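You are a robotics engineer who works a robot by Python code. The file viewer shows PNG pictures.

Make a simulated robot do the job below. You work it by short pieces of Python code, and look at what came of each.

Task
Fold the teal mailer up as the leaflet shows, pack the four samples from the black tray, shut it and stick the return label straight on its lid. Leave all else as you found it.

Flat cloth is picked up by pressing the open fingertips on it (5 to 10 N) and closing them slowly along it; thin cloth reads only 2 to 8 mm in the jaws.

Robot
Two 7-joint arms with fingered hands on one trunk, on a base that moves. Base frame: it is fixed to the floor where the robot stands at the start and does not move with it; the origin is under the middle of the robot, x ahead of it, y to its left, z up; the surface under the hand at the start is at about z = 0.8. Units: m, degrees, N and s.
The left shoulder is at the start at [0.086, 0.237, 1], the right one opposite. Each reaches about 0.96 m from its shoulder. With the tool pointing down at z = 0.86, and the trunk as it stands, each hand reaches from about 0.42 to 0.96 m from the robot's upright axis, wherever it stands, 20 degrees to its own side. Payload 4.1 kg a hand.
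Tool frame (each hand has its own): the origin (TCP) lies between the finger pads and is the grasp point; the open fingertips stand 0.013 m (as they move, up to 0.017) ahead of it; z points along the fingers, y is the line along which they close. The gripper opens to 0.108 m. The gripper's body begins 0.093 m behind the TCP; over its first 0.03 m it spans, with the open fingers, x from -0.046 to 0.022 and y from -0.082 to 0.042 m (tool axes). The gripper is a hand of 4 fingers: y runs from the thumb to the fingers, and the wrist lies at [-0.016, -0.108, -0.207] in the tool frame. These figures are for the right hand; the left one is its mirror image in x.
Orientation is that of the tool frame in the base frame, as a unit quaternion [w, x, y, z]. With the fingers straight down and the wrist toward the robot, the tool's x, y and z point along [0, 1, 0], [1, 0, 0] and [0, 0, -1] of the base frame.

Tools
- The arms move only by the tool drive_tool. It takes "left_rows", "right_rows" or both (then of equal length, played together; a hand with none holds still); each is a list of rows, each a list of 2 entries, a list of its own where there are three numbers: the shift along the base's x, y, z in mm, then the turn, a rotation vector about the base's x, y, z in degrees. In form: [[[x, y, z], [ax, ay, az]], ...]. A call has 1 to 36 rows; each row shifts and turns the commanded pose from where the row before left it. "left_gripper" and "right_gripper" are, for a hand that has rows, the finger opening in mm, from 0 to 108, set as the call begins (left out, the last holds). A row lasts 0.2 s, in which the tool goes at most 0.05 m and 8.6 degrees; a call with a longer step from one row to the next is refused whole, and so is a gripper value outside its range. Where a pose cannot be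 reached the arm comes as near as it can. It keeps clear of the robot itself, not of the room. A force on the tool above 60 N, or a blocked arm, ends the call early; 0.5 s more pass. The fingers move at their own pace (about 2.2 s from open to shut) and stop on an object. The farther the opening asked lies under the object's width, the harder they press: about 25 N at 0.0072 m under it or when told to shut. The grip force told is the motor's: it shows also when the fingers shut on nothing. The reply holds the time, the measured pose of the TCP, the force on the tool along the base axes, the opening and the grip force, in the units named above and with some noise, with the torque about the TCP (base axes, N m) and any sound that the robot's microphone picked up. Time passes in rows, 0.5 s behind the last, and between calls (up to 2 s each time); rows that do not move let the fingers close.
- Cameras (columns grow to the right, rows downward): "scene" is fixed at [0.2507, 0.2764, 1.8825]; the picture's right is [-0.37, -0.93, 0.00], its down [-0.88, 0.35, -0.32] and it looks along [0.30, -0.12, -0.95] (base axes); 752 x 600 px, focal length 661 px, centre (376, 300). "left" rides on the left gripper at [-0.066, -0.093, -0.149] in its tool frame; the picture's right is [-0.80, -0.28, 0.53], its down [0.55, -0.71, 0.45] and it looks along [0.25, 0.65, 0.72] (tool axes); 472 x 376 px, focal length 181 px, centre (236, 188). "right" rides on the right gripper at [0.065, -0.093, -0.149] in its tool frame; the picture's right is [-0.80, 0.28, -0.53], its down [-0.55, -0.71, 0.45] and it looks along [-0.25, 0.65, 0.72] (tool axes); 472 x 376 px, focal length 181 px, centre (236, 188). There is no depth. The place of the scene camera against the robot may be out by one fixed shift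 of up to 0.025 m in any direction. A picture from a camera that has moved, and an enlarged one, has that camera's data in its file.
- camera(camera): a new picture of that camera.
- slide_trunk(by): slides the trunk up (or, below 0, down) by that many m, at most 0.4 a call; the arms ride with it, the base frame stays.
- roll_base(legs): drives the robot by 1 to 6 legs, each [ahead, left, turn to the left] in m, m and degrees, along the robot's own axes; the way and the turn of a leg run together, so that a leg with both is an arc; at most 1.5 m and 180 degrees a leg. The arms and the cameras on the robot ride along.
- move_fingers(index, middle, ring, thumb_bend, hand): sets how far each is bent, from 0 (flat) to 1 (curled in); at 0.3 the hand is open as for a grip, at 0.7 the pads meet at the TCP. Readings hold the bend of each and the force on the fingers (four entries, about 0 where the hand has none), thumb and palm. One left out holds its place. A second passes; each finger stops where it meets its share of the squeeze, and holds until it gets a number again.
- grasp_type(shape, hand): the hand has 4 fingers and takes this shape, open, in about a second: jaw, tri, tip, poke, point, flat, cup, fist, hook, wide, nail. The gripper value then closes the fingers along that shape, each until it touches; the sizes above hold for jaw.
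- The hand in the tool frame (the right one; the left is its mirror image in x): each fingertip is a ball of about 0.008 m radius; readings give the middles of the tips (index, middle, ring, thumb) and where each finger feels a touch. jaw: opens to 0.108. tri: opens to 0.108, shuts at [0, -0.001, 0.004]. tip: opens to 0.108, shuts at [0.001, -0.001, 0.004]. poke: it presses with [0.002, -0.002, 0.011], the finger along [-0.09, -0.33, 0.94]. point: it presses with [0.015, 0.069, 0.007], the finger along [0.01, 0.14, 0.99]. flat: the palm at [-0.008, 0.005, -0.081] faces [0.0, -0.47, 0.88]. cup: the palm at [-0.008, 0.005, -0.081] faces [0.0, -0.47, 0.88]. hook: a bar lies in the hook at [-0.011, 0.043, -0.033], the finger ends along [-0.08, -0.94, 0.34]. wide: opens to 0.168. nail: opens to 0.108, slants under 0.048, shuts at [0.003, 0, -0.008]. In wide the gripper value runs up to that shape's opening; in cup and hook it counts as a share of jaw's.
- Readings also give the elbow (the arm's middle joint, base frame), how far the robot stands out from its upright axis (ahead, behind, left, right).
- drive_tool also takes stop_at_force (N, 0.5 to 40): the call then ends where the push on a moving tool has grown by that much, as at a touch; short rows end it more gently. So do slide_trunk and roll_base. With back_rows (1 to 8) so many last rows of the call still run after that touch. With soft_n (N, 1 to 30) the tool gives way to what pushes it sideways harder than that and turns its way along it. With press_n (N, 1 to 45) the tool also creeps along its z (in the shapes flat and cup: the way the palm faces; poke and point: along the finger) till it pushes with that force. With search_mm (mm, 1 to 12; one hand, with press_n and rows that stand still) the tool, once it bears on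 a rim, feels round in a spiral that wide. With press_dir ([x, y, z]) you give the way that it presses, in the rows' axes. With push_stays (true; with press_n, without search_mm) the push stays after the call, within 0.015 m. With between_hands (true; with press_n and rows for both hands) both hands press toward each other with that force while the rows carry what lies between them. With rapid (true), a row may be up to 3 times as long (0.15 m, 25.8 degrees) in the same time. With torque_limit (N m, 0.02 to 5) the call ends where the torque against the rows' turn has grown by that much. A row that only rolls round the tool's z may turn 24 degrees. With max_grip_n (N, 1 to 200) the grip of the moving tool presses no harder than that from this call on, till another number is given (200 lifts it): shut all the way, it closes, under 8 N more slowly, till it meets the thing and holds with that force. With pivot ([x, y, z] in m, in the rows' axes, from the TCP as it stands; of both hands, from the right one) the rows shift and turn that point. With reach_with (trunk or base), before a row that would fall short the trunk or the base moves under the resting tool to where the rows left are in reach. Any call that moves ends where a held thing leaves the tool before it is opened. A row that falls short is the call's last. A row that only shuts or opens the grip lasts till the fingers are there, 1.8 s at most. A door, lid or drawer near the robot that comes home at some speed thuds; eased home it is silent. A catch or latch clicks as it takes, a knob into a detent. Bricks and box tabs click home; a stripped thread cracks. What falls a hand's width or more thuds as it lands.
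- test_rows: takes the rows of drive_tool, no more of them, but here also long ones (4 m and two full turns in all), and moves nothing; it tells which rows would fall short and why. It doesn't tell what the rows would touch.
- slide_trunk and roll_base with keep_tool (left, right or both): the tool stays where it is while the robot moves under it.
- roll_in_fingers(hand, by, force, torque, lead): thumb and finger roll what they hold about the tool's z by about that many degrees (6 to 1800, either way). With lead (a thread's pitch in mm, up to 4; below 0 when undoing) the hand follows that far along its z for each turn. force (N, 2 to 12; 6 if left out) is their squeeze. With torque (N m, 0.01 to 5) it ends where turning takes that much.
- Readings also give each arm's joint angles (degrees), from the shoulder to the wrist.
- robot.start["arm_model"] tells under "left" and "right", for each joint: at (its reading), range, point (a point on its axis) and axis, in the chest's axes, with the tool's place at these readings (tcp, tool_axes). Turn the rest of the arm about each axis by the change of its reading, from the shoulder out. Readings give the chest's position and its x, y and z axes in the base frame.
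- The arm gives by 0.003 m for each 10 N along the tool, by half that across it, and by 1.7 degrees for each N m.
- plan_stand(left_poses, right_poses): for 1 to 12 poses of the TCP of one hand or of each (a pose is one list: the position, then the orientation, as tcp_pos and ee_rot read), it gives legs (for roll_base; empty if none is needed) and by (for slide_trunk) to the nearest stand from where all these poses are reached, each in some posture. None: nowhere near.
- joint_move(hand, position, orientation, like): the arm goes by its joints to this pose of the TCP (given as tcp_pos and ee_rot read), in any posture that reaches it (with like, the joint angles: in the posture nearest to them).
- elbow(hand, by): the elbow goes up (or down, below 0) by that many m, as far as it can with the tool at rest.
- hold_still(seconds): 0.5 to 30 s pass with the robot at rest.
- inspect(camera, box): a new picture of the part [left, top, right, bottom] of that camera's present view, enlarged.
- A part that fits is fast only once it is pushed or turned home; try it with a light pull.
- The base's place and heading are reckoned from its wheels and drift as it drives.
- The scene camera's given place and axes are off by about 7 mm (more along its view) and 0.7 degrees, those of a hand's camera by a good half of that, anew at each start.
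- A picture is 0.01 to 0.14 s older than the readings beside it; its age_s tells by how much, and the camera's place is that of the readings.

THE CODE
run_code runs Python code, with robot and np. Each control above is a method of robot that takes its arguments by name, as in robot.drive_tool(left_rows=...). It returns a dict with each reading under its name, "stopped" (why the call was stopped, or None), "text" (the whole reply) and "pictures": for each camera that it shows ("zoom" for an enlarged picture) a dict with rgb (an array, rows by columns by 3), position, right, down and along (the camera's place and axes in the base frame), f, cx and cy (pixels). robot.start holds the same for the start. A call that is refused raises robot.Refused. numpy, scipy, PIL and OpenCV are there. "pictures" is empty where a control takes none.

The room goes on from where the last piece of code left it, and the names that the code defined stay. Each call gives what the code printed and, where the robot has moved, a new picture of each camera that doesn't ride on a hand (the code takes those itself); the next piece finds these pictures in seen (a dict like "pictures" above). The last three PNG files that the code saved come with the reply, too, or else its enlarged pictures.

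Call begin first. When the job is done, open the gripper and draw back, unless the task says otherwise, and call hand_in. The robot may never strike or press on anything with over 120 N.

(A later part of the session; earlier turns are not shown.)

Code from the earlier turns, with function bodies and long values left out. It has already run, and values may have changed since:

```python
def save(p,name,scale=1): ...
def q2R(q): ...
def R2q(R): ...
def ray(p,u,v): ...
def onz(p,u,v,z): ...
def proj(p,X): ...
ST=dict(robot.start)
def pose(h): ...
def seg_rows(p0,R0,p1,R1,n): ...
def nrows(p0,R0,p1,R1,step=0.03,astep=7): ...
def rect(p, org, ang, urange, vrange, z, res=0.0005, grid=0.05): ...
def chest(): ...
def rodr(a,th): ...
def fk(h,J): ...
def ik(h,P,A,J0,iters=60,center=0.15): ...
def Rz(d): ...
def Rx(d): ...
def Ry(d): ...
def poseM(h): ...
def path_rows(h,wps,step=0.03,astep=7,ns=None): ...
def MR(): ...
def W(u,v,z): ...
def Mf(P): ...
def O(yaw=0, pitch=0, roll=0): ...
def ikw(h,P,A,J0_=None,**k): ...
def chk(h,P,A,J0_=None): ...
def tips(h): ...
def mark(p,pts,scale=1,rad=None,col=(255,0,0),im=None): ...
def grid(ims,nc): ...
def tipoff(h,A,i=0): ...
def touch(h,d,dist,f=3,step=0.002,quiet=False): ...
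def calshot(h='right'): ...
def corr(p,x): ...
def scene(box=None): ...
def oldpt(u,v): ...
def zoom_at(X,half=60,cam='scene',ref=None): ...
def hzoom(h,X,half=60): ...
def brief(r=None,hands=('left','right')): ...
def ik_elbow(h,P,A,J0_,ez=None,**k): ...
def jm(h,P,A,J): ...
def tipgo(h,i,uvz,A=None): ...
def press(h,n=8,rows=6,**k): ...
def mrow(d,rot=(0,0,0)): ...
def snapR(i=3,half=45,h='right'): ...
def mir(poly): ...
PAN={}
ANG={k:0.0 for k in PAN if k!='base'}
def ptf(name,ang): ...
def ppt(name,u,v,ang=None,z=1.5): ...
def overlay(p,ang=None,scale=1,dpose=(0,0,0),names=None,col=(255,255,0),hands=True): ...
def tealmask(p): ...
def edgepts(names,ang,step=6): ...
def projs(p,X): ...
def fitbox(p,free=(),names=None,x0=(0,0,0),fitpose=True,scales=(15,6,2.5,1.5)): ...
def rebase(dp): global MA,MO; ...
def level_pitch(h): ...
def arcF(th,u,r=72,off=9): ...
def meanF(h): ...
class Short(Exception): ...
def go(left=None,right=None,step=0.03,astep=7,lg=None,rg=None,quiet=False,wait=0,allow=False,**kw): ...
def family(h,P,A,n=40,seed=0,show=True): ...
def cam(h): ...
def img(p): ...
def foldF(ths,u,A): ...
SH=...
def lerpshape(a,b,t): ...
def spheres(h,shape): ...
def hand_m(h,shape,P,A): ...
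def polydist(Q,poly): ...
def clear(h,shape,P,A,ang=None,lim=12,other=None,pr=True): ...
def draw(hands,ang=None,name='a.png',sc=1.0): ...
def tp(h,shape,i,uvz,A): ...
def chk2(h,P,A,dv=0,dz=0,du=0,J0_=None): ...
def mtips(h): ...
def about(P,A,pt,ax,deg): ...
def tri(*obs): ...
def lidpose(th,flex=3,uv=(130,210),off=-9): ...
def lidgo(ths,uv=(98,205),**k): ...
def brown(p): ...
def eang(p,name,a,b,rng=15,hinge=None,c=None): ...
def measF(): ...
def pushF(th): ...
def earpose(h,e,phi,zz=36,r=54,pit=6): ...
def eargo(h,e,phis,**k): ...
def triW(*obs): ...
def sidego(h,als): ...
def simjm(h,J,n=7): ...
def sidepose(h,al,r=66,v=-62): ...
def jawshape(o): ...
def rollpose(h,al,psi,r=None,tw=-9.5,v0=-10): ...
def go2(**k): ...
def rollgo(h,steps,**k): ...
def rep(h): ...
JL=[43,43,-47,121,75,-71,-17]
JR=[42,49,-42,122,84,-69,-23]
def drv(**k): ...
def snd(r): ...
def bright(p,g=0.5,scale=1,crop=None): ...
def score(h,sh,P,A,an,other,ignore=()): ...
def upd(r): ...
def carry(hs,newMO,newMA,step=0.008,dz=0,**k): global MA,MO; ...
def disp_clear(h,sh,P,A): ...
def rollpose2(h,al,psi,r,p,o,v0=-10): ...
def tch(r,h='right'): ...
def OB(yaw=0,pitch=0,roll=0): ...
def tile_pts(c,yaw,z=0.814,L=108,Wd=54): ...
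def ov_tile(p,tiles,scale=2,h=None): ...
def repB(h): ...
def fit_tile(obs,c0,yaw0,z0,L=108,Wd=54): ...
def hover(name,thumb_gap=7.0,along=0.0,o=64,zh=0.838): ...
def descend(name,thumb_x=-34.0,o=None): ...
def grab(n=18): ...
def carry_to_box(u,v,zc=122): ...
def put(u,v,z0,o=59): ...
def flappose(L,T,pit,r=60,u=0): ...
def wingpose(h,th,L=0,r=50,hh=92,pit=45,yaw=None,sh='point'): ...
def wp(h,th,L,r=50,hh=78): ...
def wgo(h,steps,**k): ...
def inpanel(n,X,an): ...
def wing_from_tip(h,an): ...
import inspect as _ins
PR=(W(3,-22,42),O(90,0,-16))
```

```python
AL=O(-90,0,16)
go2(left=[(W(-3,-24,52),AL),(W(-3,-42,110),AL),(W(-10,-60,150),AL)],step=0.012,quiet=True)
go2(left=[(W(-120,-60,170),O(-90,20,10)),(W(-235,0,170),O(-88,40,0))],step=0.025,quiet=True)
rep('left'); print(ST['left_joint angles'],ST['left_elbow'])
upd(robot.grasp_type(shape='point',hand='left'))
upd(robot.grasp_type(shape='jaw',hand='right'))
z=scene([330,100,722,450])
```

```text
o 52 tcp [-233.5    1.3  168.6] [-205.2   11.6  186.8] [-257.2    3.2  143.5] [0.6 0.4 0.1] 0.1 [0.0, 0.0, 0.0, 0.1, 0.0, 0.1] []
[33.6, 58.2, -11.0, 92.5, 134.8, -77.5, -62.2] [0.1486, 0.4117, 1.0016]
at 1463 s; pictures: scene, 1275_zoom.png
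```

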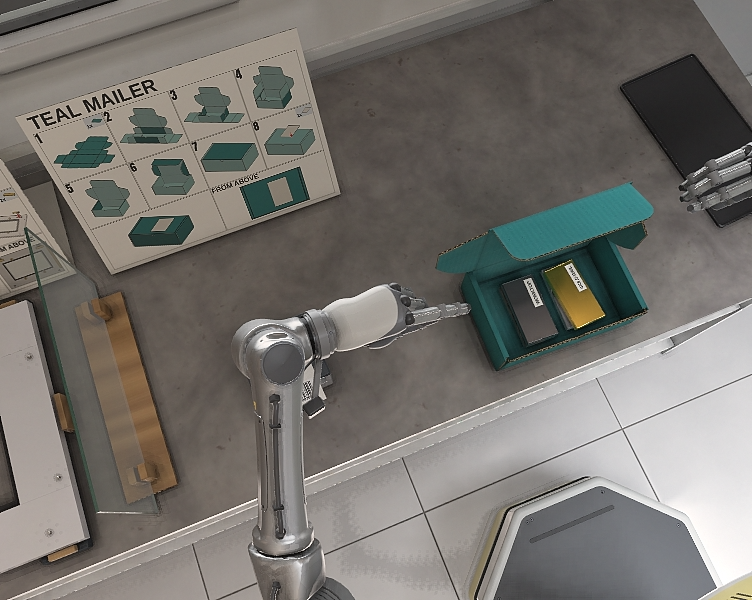

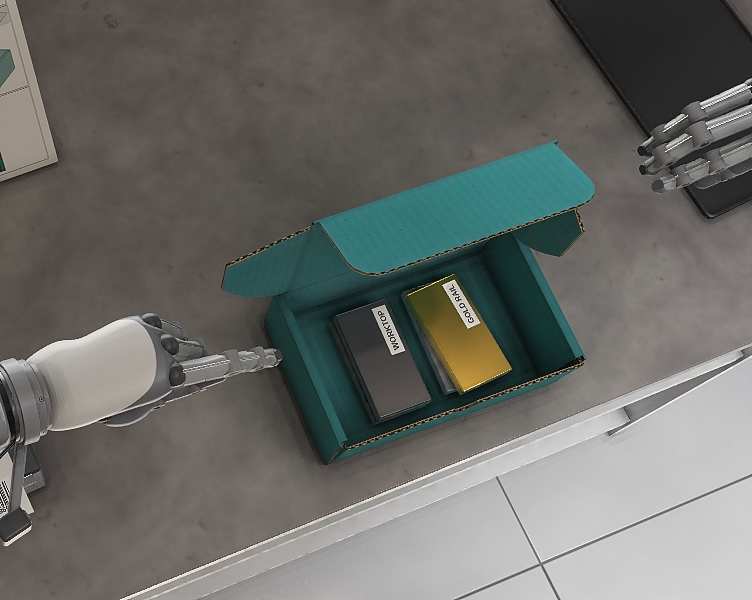

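```python
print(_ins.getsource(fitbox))
out=fitbox(z,free=('L','T','Wr','Wl'),names=['F','L','T','Wr','Wl','Sr','Sl'])
print(out)
save(overlay(z,scale=2) if False else z,'z.png') if False else None
o=overlay(z,scale=2); print(type(o))
```

```text
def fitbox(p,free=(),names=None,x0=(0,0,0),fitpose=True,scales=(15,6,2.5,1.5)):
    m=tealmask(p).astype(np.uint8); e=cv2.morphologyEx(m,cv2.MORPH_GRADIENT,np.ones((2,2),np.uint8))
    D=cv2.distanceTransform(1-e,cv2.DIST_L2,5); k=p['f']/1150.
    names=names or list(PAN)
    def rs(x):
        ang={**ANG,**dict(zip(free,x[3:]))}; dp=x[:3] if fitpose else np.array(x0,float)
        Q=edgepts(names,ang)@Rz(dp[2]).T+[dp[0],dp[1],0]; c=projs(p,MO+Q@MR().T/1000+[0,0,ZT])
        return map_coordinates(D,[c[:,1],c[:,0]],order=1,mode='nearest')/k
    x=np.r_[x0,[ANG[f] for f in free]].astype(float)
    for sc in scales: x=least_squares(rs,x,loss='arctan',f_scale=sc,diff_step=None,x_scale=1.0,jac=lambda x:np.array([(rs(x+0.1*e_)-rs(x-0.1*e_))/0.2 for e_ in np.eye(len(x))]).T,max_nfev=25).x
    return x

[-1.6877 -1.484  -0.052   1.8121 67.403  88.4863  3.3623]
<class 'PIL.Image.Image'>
at 1463 s; pictures: none, as the robot has not moved
```

```python
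rebase(out[:3]); ANG.update(L=1.8,T=67.5,Wr=88.5)
AR=O(90,0,-16)
go2(right=[(W(200,-70,175),O(90,25,-8)),(W(100,-70,170),O(90,8,-14)),(W(10,-58,150),AR)],step=0.025,rg=52,quiet=True)
print(ST['right_joint angles'],ST['right_elbow'])
go2(right=[(W(3,-42,110),AR),(W(3,-24,52),AR)],step=0.012,quiet=True,wait=1)
rep('right'); print(ST['right_joint angles'],ST['right_elbow'])
r=touch('right',[0,0,-1],0.02,f=4)
r=press('right',22)
rep('right')
z=scene([330,100,722,450])
```

```text
frame [ 0.4559 -0.1065  0.    ] -2.2020033940120998
[59.6, 38.2, -50.0, 130.2, 63.8, -75.5, -0.2] [0.2804, -0.529, 1.0247]
o 52 tcp [  2.1 -24.9  50.2] [-32.3 -14.8  49.3] [ 36.5 -21.9  48.2] [-0.2  0.3  0.8] 0.1 [0.1, 0.0, 0.0, 0.0, 0.0, 0.0] []
[51.9, 35.1, -56.5, 120.6, 54.7, -66.9, -8.4] [0.2569, -0.523, 0.9677]
STOPPED: stopped in row 7 (right hand): the force on the tool changed by as much as was asked; the commanded pose now l
R tcp [  2.9 -23.6  42.8] F [ 0.5 -0.1  0.8] op 0.0519 g 0.0 ff [0.9, 0.0, 0.0, 0.0, 0.0, 0.1] J [51, 35, -57, 120, 54, -66, -9] el [ 0.25 -0.52  0.97]
R tcp [  1.5 -24.1  41.5] F [ 0.8 -0.2 17.8] op 0.0506 g 0.0 ff [23.4, 0.0, 0.1, 0.0, 0.0, 0.1] J [50, 35, -57, 120, 54, -64, -10] el [ 0.25 -0.52  0.96]
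o 51 tcp [  1.5 -24.1  41.5] [-32.8 -13.9  41.7] [ 35.9 -21.   38.5] [ 2.5  0.4 23.2] 0.0 [23.4, 0.0, 0.1, 0.0, 0.0, 0.1] []
at 1473 s; pictures: scene, 1281_zoom.png
```

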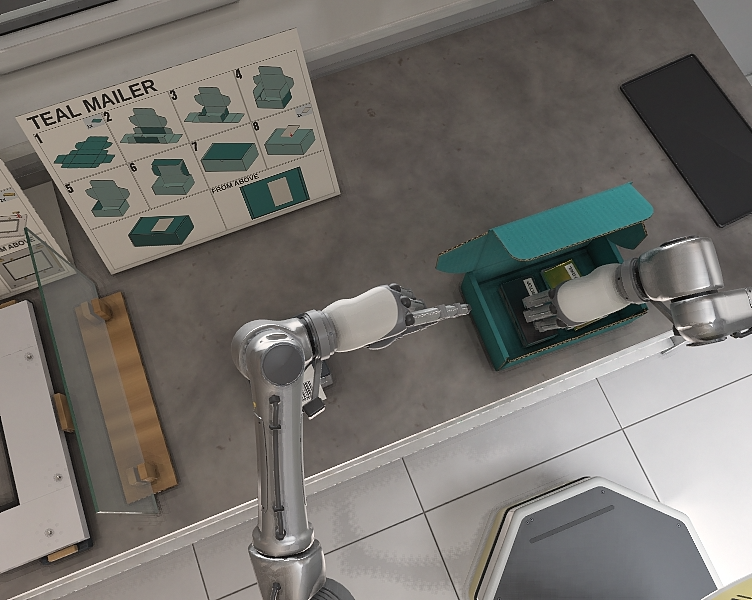

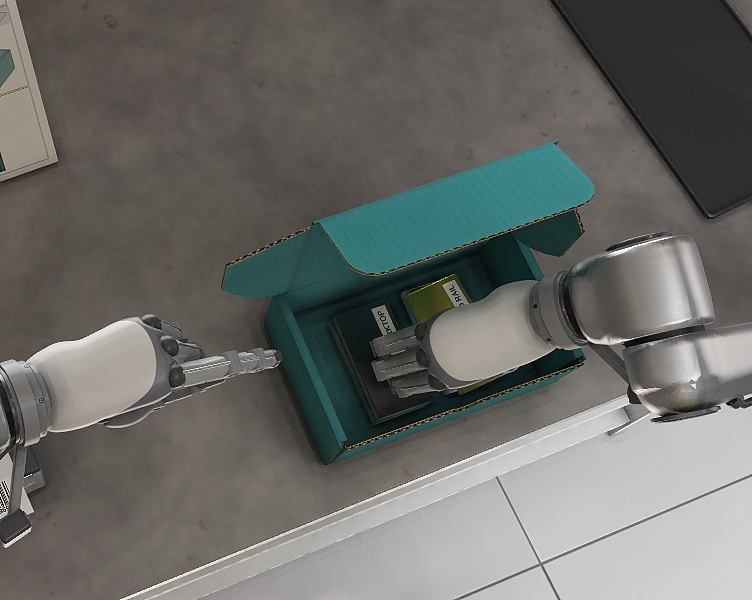

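```python
T0,an=wp('left',-6,1.8)
A1=O(-90,42,0)
way=[(W(-268,15,150),A1),(W(-268,120,130),A1),(W(-215,122,112),O(-94,45,0))]
for T in way+[T0]:
    print(Mf(T[0]).round(),disp_clear('left','point',*T)); clear('left','point',*T,lim=25); chk('left',*T)
go2(left=way,step=0.02,quiet=True)
rep('left'); print(mtips('left')[0],ST['left_joint angles'],ST['left_elbow'])
z=scene([330,100,722,450])
```

```text
[-268.   15.  150.] (84, 'wrist')
left {}
left J [ 34  48   0  80 127 -94 -64] err 0.0000 margin 21 elbow [0.17 0.37 0.96] wrist [-492.   31.  228.]
[-268.  120.  130.] (65, 'camtip')
left {}
left J [  58   40   -8   38  117 -104  -82] err 0.0000 margin 11 elbow [0.28 0.29 1.04] wrist [-492.  136.  208.]
[-215.  122.  112.] (38, 'camtip')
left {'Wl:itip': 17, 'Wl:i': 17}
left J [  59   35   -7   34  115 -105  -85] err 0.0000 margin 10 elbow [0.29 0.26 1.03] wrist [-441.  154.  179.]
[-205.  117.  110.] (36, 'camtip')
left {'Wl:itip': 8, 'Wl:i': 9}
left J [  64   32   -5   25  110 -111  -90] err 0.0000 margin 4 elbow [0.31 0.23 1.05] wrist [-428.  164.  177.]
o 0 tcp [-213.2  122.8  112.2] [-261.4  137.5  149.5] [-209.8  111.6  158. ] [-0.1  0.6 -0.1] 0.2 [0.0, 0.0, 0.1, 0.0, 0.0, 0.1] []
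[-165.6  104.5  160. ] [57.5, 38.0, -15.5, 40.3, 124.6, -100.2, -83.3] [0.2844, 0.2764, 1.024]
at 1476 s; pictures: scene, 1284_zoom.png
```

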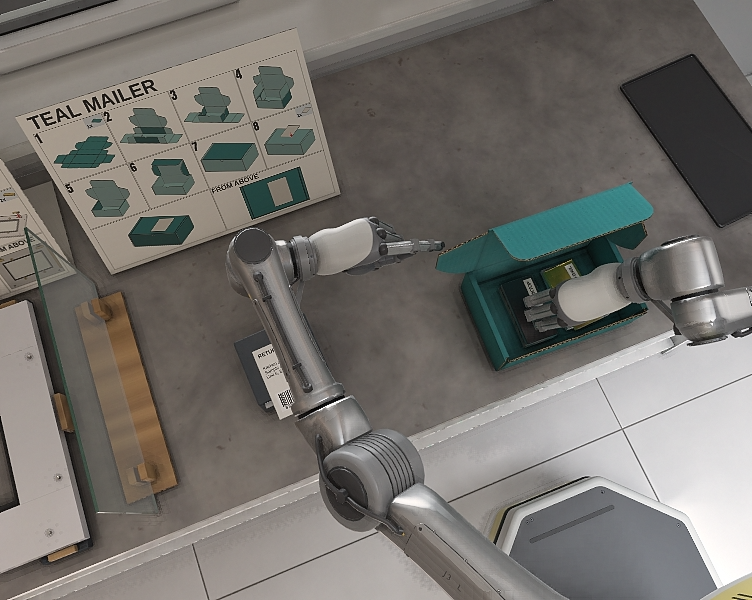

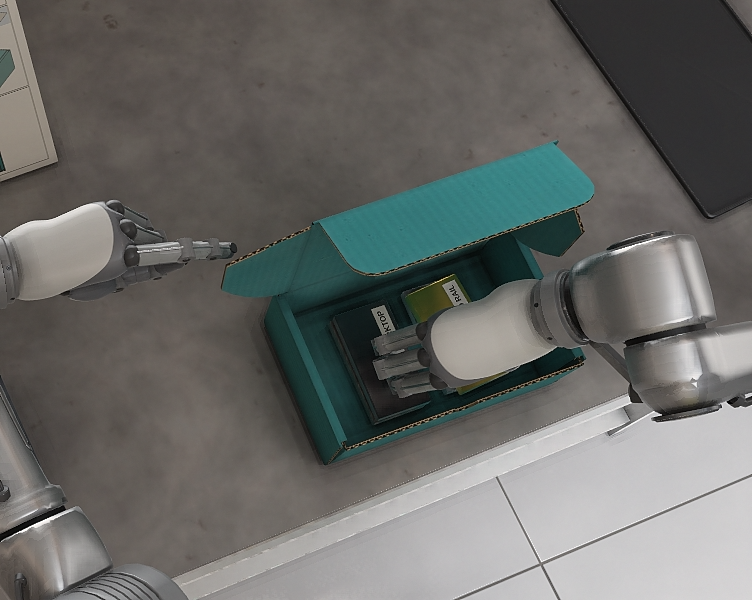

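```python
an=wgo('left',[(4,1.8),(14,0),(25,2),(40,4),(55,4),(68,3),(80,1)])
print(ST['left_joint angles'])
z=scene([330,100,722,450])
```

```text
4 1.8 [-160.8   88.4  157.5] [-0.2 -0.1 -0.2] [0.0, 0.0, 0.0, 0.0, 0.0, 0.1]
14 0 [-161.7   78.6  158. ] [ 0.4  0.1 -0.1] [0.4, 0.0, 0.1, 0.1, 0.1, 0.1]
25 2 [-162.7   68.4  157.8] [-0.3  1.   0.8] [1.2, 0.0, 0.0, 0.0, 0.1, 0.0]
40 4 [-154.9   54.5  155.9] [-1.   2.8  0. ] [2.6, 0.0, 0.0, 0.0, 0.0, 0.1]
55 4 [-148.6   41.9  154.7] [-2.   2.8 -0.9] [3.5, 0.0, 0.1, 0.0, 0.1, 0.0]
68 3 [-136.    36.   159.1] [-2.8  1.3 -0.1] [3.0, 0.0, 0.0, 0.0, 0.1, 0.0]
80 1 [-129.    33.3  160.2] [-2.4  0.5  1.1] [2.7, 0.1, 0.1, 0.0, 0.1, 0.1]
[36.6, 46.1, -14.0, 82.8, 129.2, -77.2, -68.7]
at 1485 s; pictures: scene, 1293_zoom.png
```

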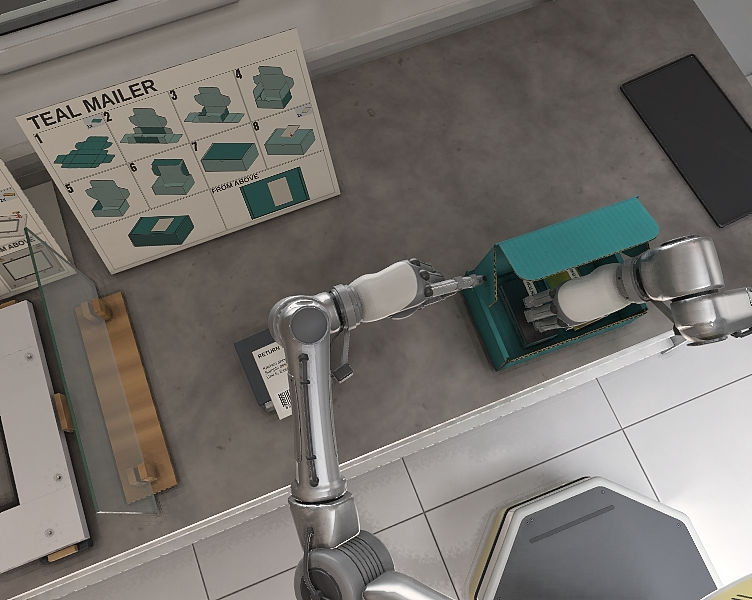

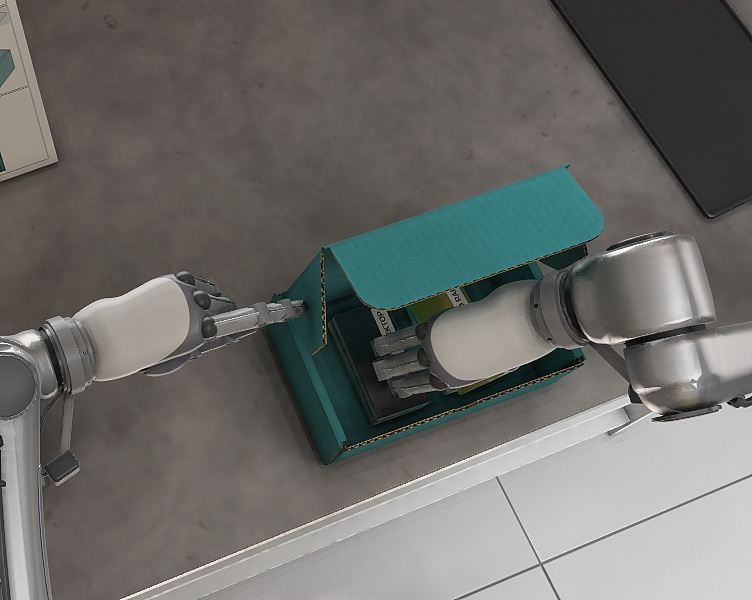

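```python
ANG.update(L=11,Wl=68)
out=fitbox(z,free=('L','T','Wl'),names=['L','T','Wl'],fitpose=False); print(out)
ANG.update(L=out[3],T=out[4],Wl=out[5])
print(wing_from_tip('left',ANG), inpanel('L',mtips('left')[0],ANG))
overlay(z,scale=1,names=['F','L','T','Wl','Wr','Sl']).save('o.png')
```

```text
[0.0000e+00 1.6739e+09 3.4856e+08 1.0474e+01 6.7716e+01 7.9238e+01]
(np.float64(74.8), np.float64(39.2)) [-129.      241.0078   36.9924]
at 1485 s; pictures: o.png
```

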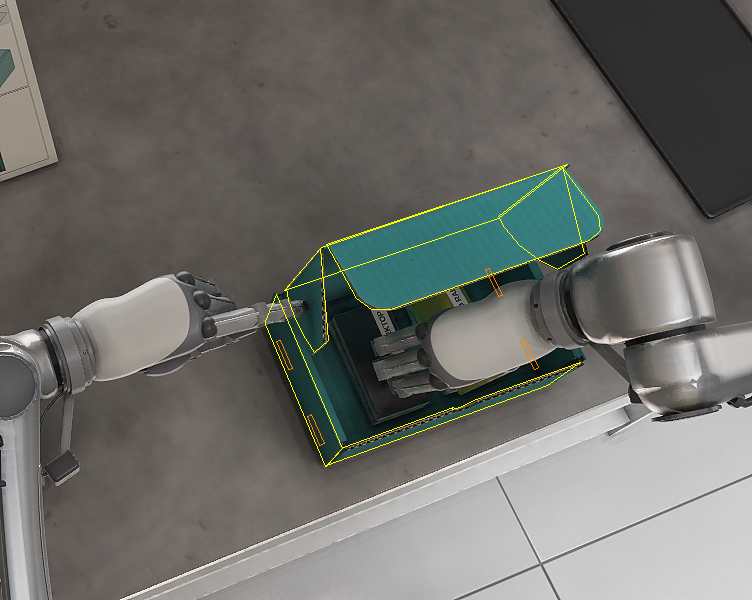

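```python
for th,L,r_ in [(88,8,39),(100,6,42),(112,3,45),(122,1,46)]:
    an=wgo('left',[(th,L)],r=r_,hh=81)
z=scene([330,100,722,450])
ANG.update(L=4,Wl=122)
out=fitbox(z,free=('L','T','Wl'),names=['L','T','Wl'],fitpose=False); print(out[3:])
ANG.update(L=out[3],T=out[4],Wl=out[5])
print(wing_from_tip('left',ANG), inpanel('L',mtips('left')[0],ANG))
overlay(z,scale=1,names=['F','L','T','Wl','Wr','Sl']).save('o.png')
```

```text
88 8 [-119.9   34.5  158.2] [-2.6  0.2  1.1] [2.8, 0.0, 0.1, 0.0, 0.0, 0.0]
100 6 [-114.2   32.   156. ] [-3.1  0.3  0.3] [3.1, 0.0, 0.0, 0.0, 0.0, 0.0]
112 3 [-101.1   35.5  161.6] [-2.4  0.3  0.3] [2.2, 0.1, 0.0, 0.0, 0.0, 0.1]
122 1 [-93.8  35.4 162.7] [-2.7 -0.4  0.1] [2.7, 0.0, 0.0, 0.0, 0.0, 0.0]
[  1.9469  66.8464 123.5772]
(np.float64(120.4), np.float64(47.4)) [-93.8    237.3425  46.906 ]
at 1490 s; pictures: scene, o.png
```

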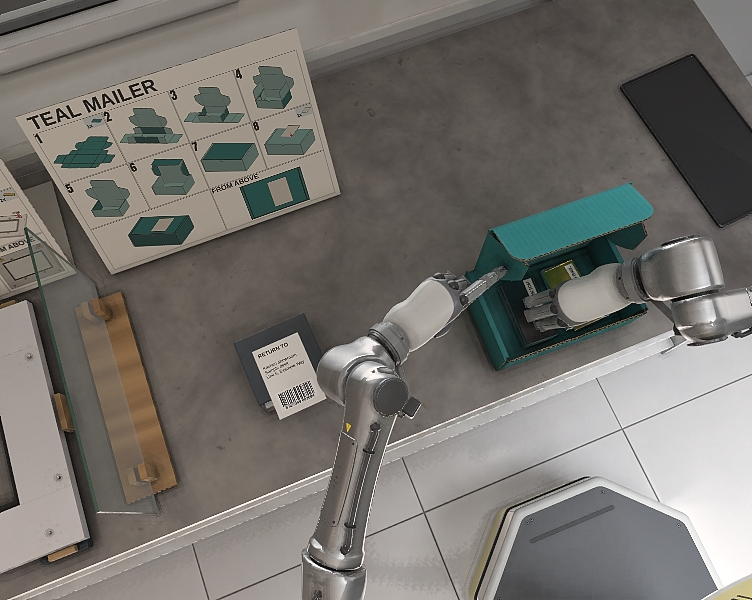

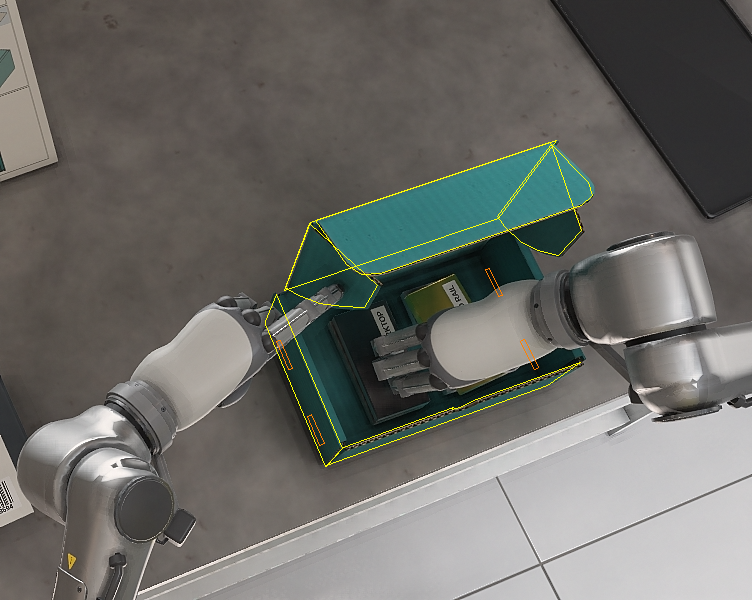

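```python
an=wgo('left',[(127,1)],r=46,hh=81)
upd(robot.hold_still(seconds=3))
an=wgo('left',[(115,1),(102,1.5),(90,2),(80,2),(70,2)],r=46,hh=81)
z=scene([330,100,722,450])
ANG.update(L=2,Wl=90)
out=fitbox(z,free=('L','T','Wl','Wr'),names=['L','T','Wl','Wr'],fitpose=False); print(out[3:])
ANG.update(L=out[3],T=out[4],Wl=out[5],Wr=out[6])
overlay(z,scale=1,names=['F','L','T','Wl','Wr','Sl']).save('o.png'); save(z,'z.png')
```

```text
127 1 [-89.7  39.9 162.5] [-2.8 -1.2  0.2] [2.3, 0.0, 0.0, 0.0, 0.0, 0.0]
115 1 [-98.   36.9 160.4] [-1.  -0.9  0.1] [1.3, 0.0, 0.0, 0.1, 0.0, 0.0]
102 1.5 [-111.3   33.7  162.4] [-0.1  0.2 -0.2] [0.1, 0.1, 0.0, 0.0, 0.1, 0.0]
90 2 [-122.    34.8  163.9] [-0.6 -0.2  0.3] [0.0, 0.0, 0.0, 0.0, 0.0, 0.0]
80 2 [-129.    36.7  161.4] [-0.5  0.1 -0.7] [0.0, 0.0, 0.1, 0.0, 0.1, 0.0]
70 2 [-136.9   40.6  162.5] [-0.7 -0.   0.2] [0.1, 0.0, 0.0, 0.0, 0.1, 0.0]
[ 1.377  66.8671 98.7595 89.0705]
at 1500 s; pictures: scene, o.png, z.png
```

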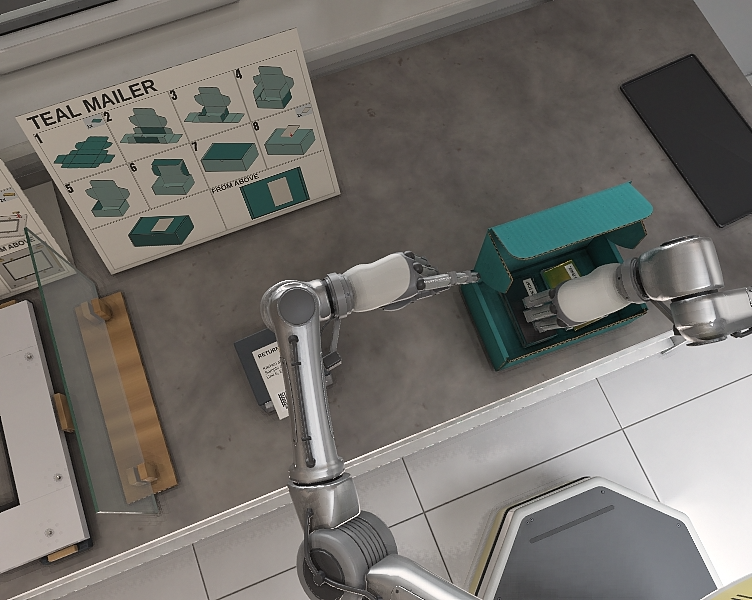

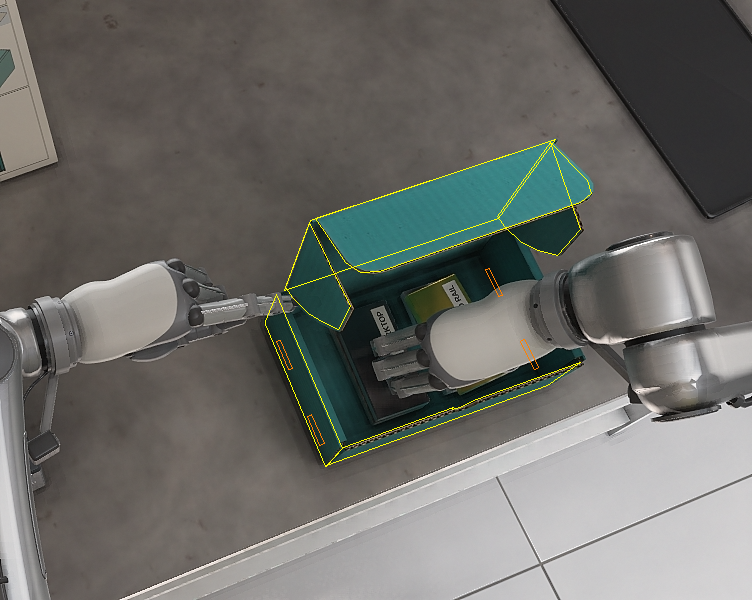

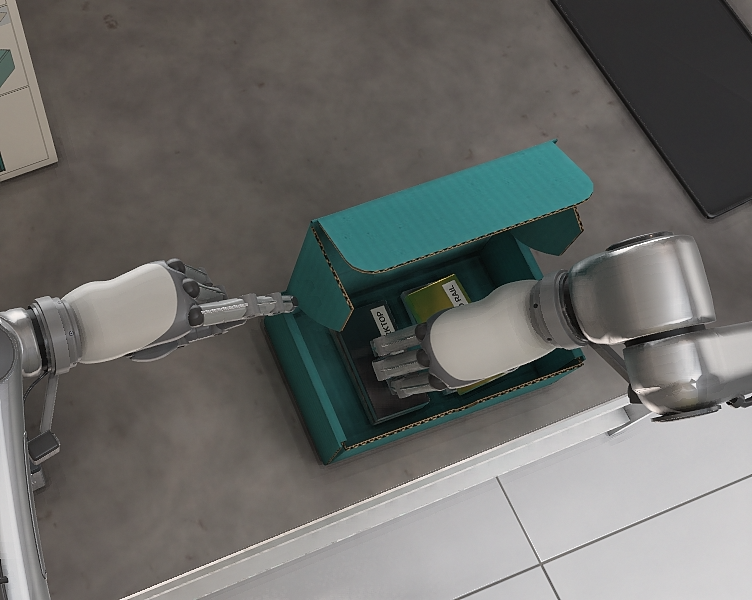

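```python
print(SH['jaw'],SH['jaw0'])
def Lof(al): return 180-al-ANG['B']
def lidpose(al,s,pit,o,u=0,yaw=0,h='left',T=None):
    an={**ANG,'L':Lof(al)}
    if T is not None: an['T']=T
    return tp(h,jawshape(o),1,ppt('L',u,157.5+s,an,z=-7.5),O(yaw,pit,0)),an
def corner(al,T,s,r,u=0,h='left'):
    an={**ANG,'L':Lof(al),'T':T}
    Xf=ppt('L',u,157.5+s,an,z=-7.5); Xt=ppt('T',u,307.5+r,an,z=-7.5); d=Xf-Xt
    pit=np.degrees(np.arctan2(d[2],d[1])); o=np.linalg.norm(d)-16
    return tp(h,jawshape(o),1,Xf,O(0,pit,0)),an,o,pit
for al,s,pit in [(95,120,45),(90,120,45),(80,115,42),(70,110,38),(60,105,32),(50,100,26)]:
    T,an=lidpose(al,s,pit,108); print(al,Mf(T[0]).round()); clear('left',jawshape(108),*T,ang=an,lim=20); chk('left',*T,JL)
for al,T_,s,r_ in [(50,67,100,48),(46,80,98,48),(42,92,96,48),(38,103,95,48),(33,107,95,48),(28,107,95,42),(24,103,95,36)]:
    T,an,o,pit=corner(al,T_,s,r_); print(al,T_,Mf(T[0]).round(),'o %.0f pit %.0f'%(o,pit),'flaptip',ppt('T',0,382.5,an).round()); clear('left',jawshape(o),*T,ang=an,lim=12); chk('left',*T,JL)
```

```text
{'i': [(53, -45), (61, -17), (61, 4)], 'm': [(76, -50), (76, -17), (62, 4)], 'r': [(72, -52), (72, -20), (62, 0)], 't': [(-47, -60), (-58, -23), (-61, 2)], 'x': (9, -10, -28, -7)} {'i': [(32, -42), (19, -14), (8, 4)], 'm': [(47, -38), (28, -9), (8, 4)], 'r': [(44, -41), (26, -13), (8, 0)], 't': [(-36, -58), (-21, -21), (-9, 3)], 'x': (9, -10, -28, 1)}
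95 [ 10.  53. 160.]
left {'L:itip': -1, 'L:r': -9, 'L:m': -9, 'L:mtip': 0, 'L:i': -9, 'L:rtip': -3, 'T:r': -11, 'T:m': -11, 'T:palm': 7, 'T:i': 4, 'T:rtip': 19}
left J [ 28   9 -44 116 -37 -75  51] err 0.0000 margin 28 elbow [0.15 0.12 0.81] wrist [  -6. -175.  227.]
90 [ 10.  42. 161.]
left {'L:itip': -1, 'L:r': -10, 'L:m': -9, 'L:mtip': 0, 'L:i': -9, 'L:rtip': -3, 'T:r': -12, 'T:m': -11, 'T:palm': 0, 'T:i': -4, 'T:rtip': 19}
left J [ 27   8 -44 118 -38 -76  50] err 0.0000 margin 26 elbow [0.14 0.12 0.81] wrist [  -6. -185.  228.]
80 [ 10.  20. 159.]
left {'L:itip': -1, 'L:r': -10, 'L:m': -7, 'L:mtip': 0, 'L:i': -10, 'L:rtip': -2, 'T:r': -9, 'T:m': -7, 'T:palm': -4, 'T:i': -10}
left J [ 25   5 -44 121 -38 -80  45] err 0.0000 margin 23 elbow [0.13 0.11 0.8 ] wrist [  -6. -204.  237.]
70 [ 10.  -0. 154.]
left {'L:itip': -1, 'L:r': -5, 'L:m': 0, 'L:mtip': 0, 'L:i': -9, 'L:rtip': -1, 'T:r': -5, 'T:m': 0, 'T:palm': 8, 'T:i': -9}
left J [ 23   2 -44 124 -37 -85  41] err 0.0000 margin 20 elbow [0.12 0.09 0.79] wrist [  -6. -218.  248.]
60 [ 10. -19. 148.]
left {'L:itip': -1, 'L:r': 2, 'L:m': 3, 'L:mtip': 0, 'L:i': -11, 'L:rtip': 0, 'T:r': 6, 'T:m': 10, 'T:t': 10, 'T:i': -9}
left J [ 23  -1 -43 126 -34 -91  35] err 0.0000 margin 18 elbow [0.11 0.07 0.79] wrist [  -6. -226.  264.]
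50 [ 10. -35. 141.]
left {'L:itip': -1, 'L:r': 4, 'L:m': 4, 'L:mtip': 0, 'L:i': 0, 'L:rtip': 1, 'T:r': 20, 'T:t': 1, 'T:i': 1}
left J [ 23  -5 -41 127 -32 -98  31] err 0.0000 margin 17 elbow [0.11 0.04 0.8 ] wrist [  -6. -228.  278.]
50 67 [ 10. -20. 182.] o 76 pit -17 flaptip [  0. -88. 175.]
left {'L:itip': 0, 'L:r': 8, 'L:m': 6, 'L:mtip': 0, 'L:i': 4, 'L:rtip': 3, 'T:ttip': 1, 'T:t': 6}
left J [101  47 -88 120  81 -75  95] err 0.0000 margin 24 elbow [0.31 0.23 1.27] wrist [ -6. -67. 414.]
46 80 [ 10. -25. 169.] o 72 pit -8 flaptip [  0. -86. 148.]
left {'L:itip': 0, 'L:r': 8, 'L:m': 6, 'L:mtip': 0, 'L:i': 4, 'L:rtip': 3, 'T:ttip': 1, 'T:t': 5}
left J [ 98  47 -89 128  66 -78 105] err 0.0000 margin 16 elbow [0.31 0.24 1.25] wrist [  -6. -110.  390.]
42 92 [ 10. -27. 157.] o 68 pit 1 flaptip [  0. -80. 125.]
left {'L:itip': 0, 'L:r': 8, 'L:m': 6, 'L:mtip': 0, 'L:i': 4, 'L:rtip': 3, 'T:ttip': 1, 'T:t': 5}
left J [ 93  46 -90 133  52 -84 111] err 0.0000 margin 11 elbow [0.32 0.24 1.23] wrist [  -6. -145.  362.]
38 103 [ 10. -29. 145.] o 62 pit 9 flaptip [  0. -70. 107.]
left {'L:itip': 0, 'L:r': 8, 'L:m': 6, 'L:mtip': 0, 'L:i': 3, 'L:rtip': 3, 'T:ttip': 1, 'T:t': 4}
left J [ 88  44 -92 136  38 -91 115] err 0.0000 margin 8 elbow [0.32 0.24 1.19] wrist [  -6. -175.  332.]
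33 107 [ 10. -32. 135.] o 60 pit 16 flaptip [  0. -66.  92.]
left {'L:itip': 0, 'L:r': 8, 'L:m': 6, 'L:mtip': 0, 'L:i': 3, 'L:rtip': 3, 'T:ttip': 1, 'T:t': 4}
left J [  28   -8  -36  125  -26 -108   29] err 0.0000 margin 7 elbow [0.13 0.02 0.81] wrist [  -6. -200.  303.]
28 107 [ 10. -36. 128.] o 57 pit 17 flaptip [  0. -67.  79.]
left {'L:itip': 0, 'L:r': 8, 'L:m': 6, 'L:mtip': 0, 'L:i': 4, 'L:rtip': 3, 'T:ttip': 1, 'T:t': 4}
left J [  26   -7  -37  126  -27 -105   29] err 0.0000 margin 10 elbow [0.12 0.03 0.81] wrist [  -6. -206.  293.]
24 103 [ 10. -39. 123.] o 56 pit 16 flaptip [  0. -71.  70.]
left {'L:itip': 0, 'L:r': 8, 'L:m': 6, 'L:mtip': 0, 'L:i': 4, 'L:rtip': 3, 'T:ttip': 1, 'T:t': 4}
left J [  26   -8  -36  125  -27 -107   28] err 0.0000 margin 8 elbow [0.12 0.02 0.81] wrist [  -6. -205.  293.]
at 1500 s; pictures: none, as the robot has not moved
```

```python
print(SH['poke'])
def flappt(al,T,r,u=25):
    an={**ANG,'L':Lof(al),'T':T}; return ppt('T',u,307.5+r,an,z=-7.5),an
res=[]
for sh in ('point','poke'):
  for yaw in (50,65,80,95):
    for pit in (0,15,30,45):
      for roll in (0,-15,-30,-45):
        A=O(yaw,pit,roll); mc=99; who=None
        for al,T_,r_ in [(37,67,62),(36,107,62),(25,103,46)]:
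            X,an=flappt(al,T_,r_); T=tp('right',sh,0,X,A)
            c=clear('right',sh,*T,ang=an,lim=40,pr=False)
            for k,v in c.items():
                if k.endswith(':itip') or k=='T:i': 
                    if v<-1 : mc=min(mc,v)
                    continue
                if v<mc: mc,who=v,k
        if mc>=6:
            J,err,mg,pts=ikw('right',*T,JR)
            res.append((sh,yaw,pit,roll,mc,who,np.round(J).astype(int).tolist(),round(err,3),round(mg),pts[3].round(2).tolist()))
for x in res:
    if x[8]>=12: print(x)
```

```text
{'i': [(24, -43), (12, -15), (3, 4)], 'm': [(44, -37), (10, -35), (-4, -49)], 'r': [(34, -42), (2, -44), (-8, -59)], 't': [(-48, -61), (-21, -33), (0, -43)], 'x': (2, -10, -27, 6)}
('point', 50, 45, -30, 9, 'T:r', [12, 45, -52, 131, -21, -26, 26], np.float64(0.0), 13, [0.03, -0.62, 0.86])
('point', 50, 45, -45, 13, 'T:ttip', [13, 45, -53, 131, -27, -28, 18], np.float64(0.0), 13, [0.03, -0.62, 0.86])
('poke', 65, 45, -30, 13, 'T:r', [25, 46, -56, 132, 3, -22, 13], np.float64(0.0), 12, [0.1, -0.62, 0.89])
('poke', 65, 45, -45, 14, 'F:i', [24, 46, -59, 131, -9, -22, 8], np.float64(0.0), 13, [0.1, -0.62, 0.89])
at 1500 s; pictures: none, as the robot has not moved
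```

```python
sft=np.array([0.09,0,0])
for x in res:
    sh,yaw,pit,roll=x[:4]; A=O(yaw,pit,roll); X,an=flappt(25,103,46); T=tp('right',sh,0,X,A)
    J,err,mg,pts=ikw('right',T[0]+sft,A,JR)
    if mg>=14 and x[4]>=10: print(x[:6],np.round(J).astype(int).tolist(),round(err,3),round(mg),(pts[3]-sft).round(2))
def lidpt(al,s,u=-25):
    an={**ANG,'L':Lof(al)}; return ppt('L',u,157.5+s,an,z=-7.5),an
for al,s in [(96,128),(90,128),(70,118),(55,100),(37,75),(25,80),(0,110)]:
    X,an=lidpt(al,s); T=tp('left','point',0,X,O(-88,12,0)); print(al,X.round()); clear('left','point',*T,ang=an,lim=20); chk('left',T[0]+sft,T[1])
```

```text
('point', 50, 30, -30, 14, 'F:i') [26, 40, -50, 130, 2, -51, 15] 0.0 14 [ 0.03 -0.58  0.88]
('point', 50, 30, -45, 14, 'F:i') [25, 38, -52, 129, -9, -53, 6] 0.0 15 [ 0.03 -0.57  0.86]
('point', 50, 45, -45, 13, 'T:ttip') [16, 36, -43, 123, 0, -26, -8] 0.0 21 [-0.02 -0.57  0.84]
('point', 65, 30, -45, 11, 'L:r') [27, 44, -47, 126, 15, -36, -11] 0.0 18 [ 0.03 -0.61  0.89]
('point', 95, 0, -45, 10, 'L:r') [46, 50, -53, 128, 39, -53, -24] 0.0 16 [ 0.11 -0.61  0.99]
('poke', 50, 30, -30, 13, 'L:m') [34, 32, -53, 127, 2, -58, 16] 0.0 17 [ 0.08 -0.53  0.88]
('poke', 50, 30, -45, 14, 'F:i') [31, 28, -55, 125, -9, -60, 5] 0.0 19 [ 0.07 -0.51  0.85]
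('poke', 50, 45, -30, 14, 'F:i') [23, 30, -46, 123, 1, -35, 7] 0.0 21 [ 0.02 -0.53  0.84]
('poke', 50, 45, -45, 14, 'F:i') [23, 30, -49, 123, -7, -35, -2] 0.0 21 [ 0.02 -0.53  0.83]
('poke', 65, 15, -45, 14, 'F:i') [43, 34, -60, 127, 5, -66, 5] 0.0 17 [ 0.12 -0.53  0.92]
('poke', 65, 30, -30, 14, 'L:r') [35, 38, -49, 126, 23, -45, 0] 0.0 18 [ 0.08 -0.56  0.9 ]
('poke', 65, 30, -45, 14, 'F:i') [33, 36, -53, 126, 8, -44, -5] 0.0 18 [ 0.07 -0.56  0.88]
('poke', 65, 45, -30, 13, 'T:r') [27, 37, -42, 123, 39, -27, -21] 0.0 21 [ 0.04 -0.57  0.87]
('poke', 65, 45, -45, 14, 'F:i') [26, 38, -46, 123, 27, -23, -25] 0.0 21 [ 0.03 -0.57  0.87]
('poke', 80, 0, -45, 13, 'F:i') [55, 39, -68, 127, 17, -69, 6] 0.0 17 [ 0.17 -0.54  0.99]
('poke', 80, 15, -30, 11, 'L:r') [46, 42, -53, 125, 41, -52, -8] 0.0 19 [ 0.13 -0.57  0.96]
('poke', 80, 15, -45, 14, 'F:i') [42, 40, -56, 127, 22, -51, -11] 0.0 17 [ 0.11 -0.57  0.93]
('poke', 80, 30, -45, 14, 'F:i') [34, 41, -47, 125, 40, -35, -32] 0.0 19 [ 0.07 -0.58  0.91]
('poke', 95, 0, -45, 13, 'F:i') [50, 42, -60, 127, 31, -57, -15] 0.0 17 [ 0.15 -0.56  0.98]
('poke', 95, 15, -45, 14, 'F:i') [41, 42, -48, 125, 49, -44, -37] 0.0 19 [ 0.11 -0.58  0.94]
('poke', 95, 30, -45, 14, 'T:t') [36, 40, -37, 119, 81, -41, -68] 0.0 25 [ 0.08 -0.58  0.91]
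96 [-25. 102. 209.]
left {'L:itip': 0, 'L:m': 20, 'L:ttip': 1, 'L:t': -2, 'L:i': -3, 'T:itip': 15, 'T:m': 20, 'T:ttip': 1, 'T:t': -2, 'T:i': -3, 'Wl:t': 7}
left J [ 79  30 -35  41 103 -88 -65] err 0.0000 margin 27 elbow [0.34 0.18 1.13] wrist [-252.  216.  373.]
90 [-25.  89. 210.]
left {'L:itip': 0, 'L:ttip': 3, 'L:t': 1, 'L:i': -1, 'T:itip': 15, 'T:ttip': 3, 'T:t': 1, 'T:i': -1, 'Wl:t': 9}
left J [ 76  34 -37  50 106 -86 -60] err 0.0000 margin 29 elbow [0.33 0.2  1.12] wrist [-252.  202.  375.]
70 [-25.  48. 196.]
left {'L:itip': 0, 'L:ttip': 10, 'L:t': 9, 'L:i': 2, 'T:ttip': 14, 'T:t': 10, 'T:i': 10, 'Wl:t': 11}
left J [ 69  40 -37  69 107 -81 -51] err 0.0000 margin 34 elbow [0.31 0.26 1.09] wrist [-252.  161.  361.]
55 [-25.  30. 170.]
left {'L:itip': 0, 'L:ttip': 14, 'L:t': 14, 'L:i': 3, 'Wl:t': 17}
left J [ 65  42 -37  75 106 -78 -50] err 0.0000 margin 37 elbow [0.3  0.27 1.07] wrist [-252.  143.  334.]
37 [-25.  26. 135.]
left {'L:itip': 0, 'L:ttip': 18, 'L:t': 18, 'L:i': 4}
left J [ 61  41 -37  76 105 -77 -51] err 0.0000 margin 38 elbow [0.29 0.28 1.05] wrist [-252.  139.  299.]
25 [-25.  11. 124.]
left {'L:itip': 0, 'L:ttip': 20, 'L:i': 5}
left J [ 59  42 -37  81 104 -75 -50] err 0.0000 margin 40 elbow [0.28 0.29 1.04] wrist [-252.  125.  289.]
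0 [-25. -30.  91.]
left {'L:itip': 0, 'L:i': 5}
left J [ 52  45 -38  91 102 -71 -47] err 0.0000 margin 44 elbow [0.26 0.32 1.01] wrist [-252.   83.  256.]
at 1500 s; pictures: none, as the robot has not moved
```

```python
go2(right=[(W(3,-25,52),AR),(W(3,-42,110),AR),(W(10,-60,150),AR)],step=0.012,quiet=True)
go2(right=[(W(60,-90,165),O(86,6,-22)),(W(120,-110,170),O(82,10,-30))],left=[(W(-215,40,125),O(-92,40,0)),(W(-250,50,200),O(-90,20,-5))],step=0.02,quiet=True)
upd(robot.grasp_type(shape='poke',hand='right'))
r=upd(robot.roll_base(legs=[[-0.09,0,0]],keep_tool='both')); brief(r)
print(ST['robot x, y, heading'],ST['right_fingertips'],ST['left_fingertips'])
z=scene([330,100,722,450])
out=fitbox(z,free=('L','T','Wl','Wr'),names=['F','L','T','Wl','Wr','Sl','Sr']); print(out)
```

```text
L tcp [-249.8   49.8  199.5] F [-0.   0.7  0.7] op 0.1038 g 0.0 ff [0.0, 0.0, 0.1, 0.1, 0.0, 0.0] J [68, 46, -26, 51, 114, -100, -65] el [0.21 0.3  1.11]
R tcp [ 118.9 -107.8  169.9] F [-0.9 -1.1  0.4] op 0.0 g 0.1 ff [0.0, 0.1, 0.0, 0.0, 0.1, 0.0] J [104, 70, -122, 129, -4, -13, 65] el [ 0.11 -0.62  1.29]
[-0.2216, -0.1258, -1.0] [[0.002, 0.0013, 0.0043], [-0.0095, -0.0036, -0.051], [-0.0268, -0.0076, -0.0592], [0.0068, -0.0027, -0.0454]] [[-0.015, 0.0671, -0.0015], [0.0112, -0.0085, -0.0611], [0.0267, -0.0098, -0.0685], [-0.0111, 0.0352, -0.0295]]
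[  0.7721  -0.1132  -0.03     1.253   67.1657 100.2469  89.394 ]
at 1511 s; pictures: scene, 1314_zoom.png
```

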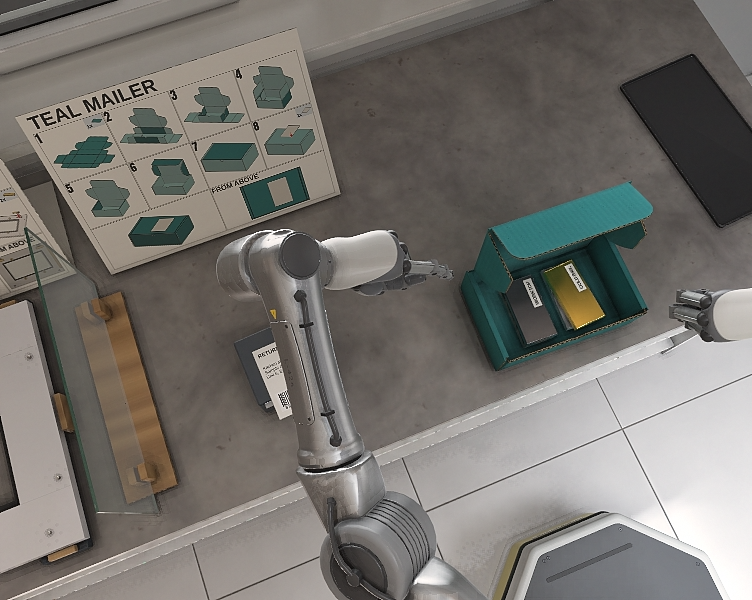

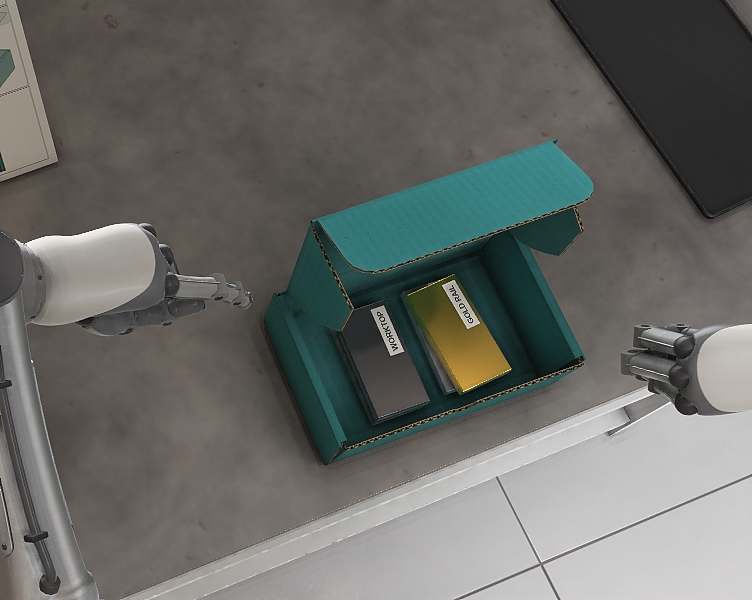

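```python
ANG.update(L=1.3,T=67.2,Wl=100,Wr=89.4)
r=upd(robot.elbow(hand='right',by=-0.3)); brief(r,('right',))
p=cam('right'); o=overlay(p,scale=2,names=['F','L','T','Wl','Wr','Sl','Sr']); o.save('o.png')
bright(p,0.6,2).save('b.png') if bright(p,0.6,2) is not None else None
```

```text
R tcp [ 119.9 -107.7  170.2] F [ 0.  -0.4  0.7] op 0.0 g 0.0 ff [0.0, 0.0, 0.1, 0.1, 0.0, 0.1] J [44, 53, -38, 138, 56, -63, -11] el [ 0.1  -0.63  1.  ]
at 1514 s; pictures: scene, o.png, b.png
```

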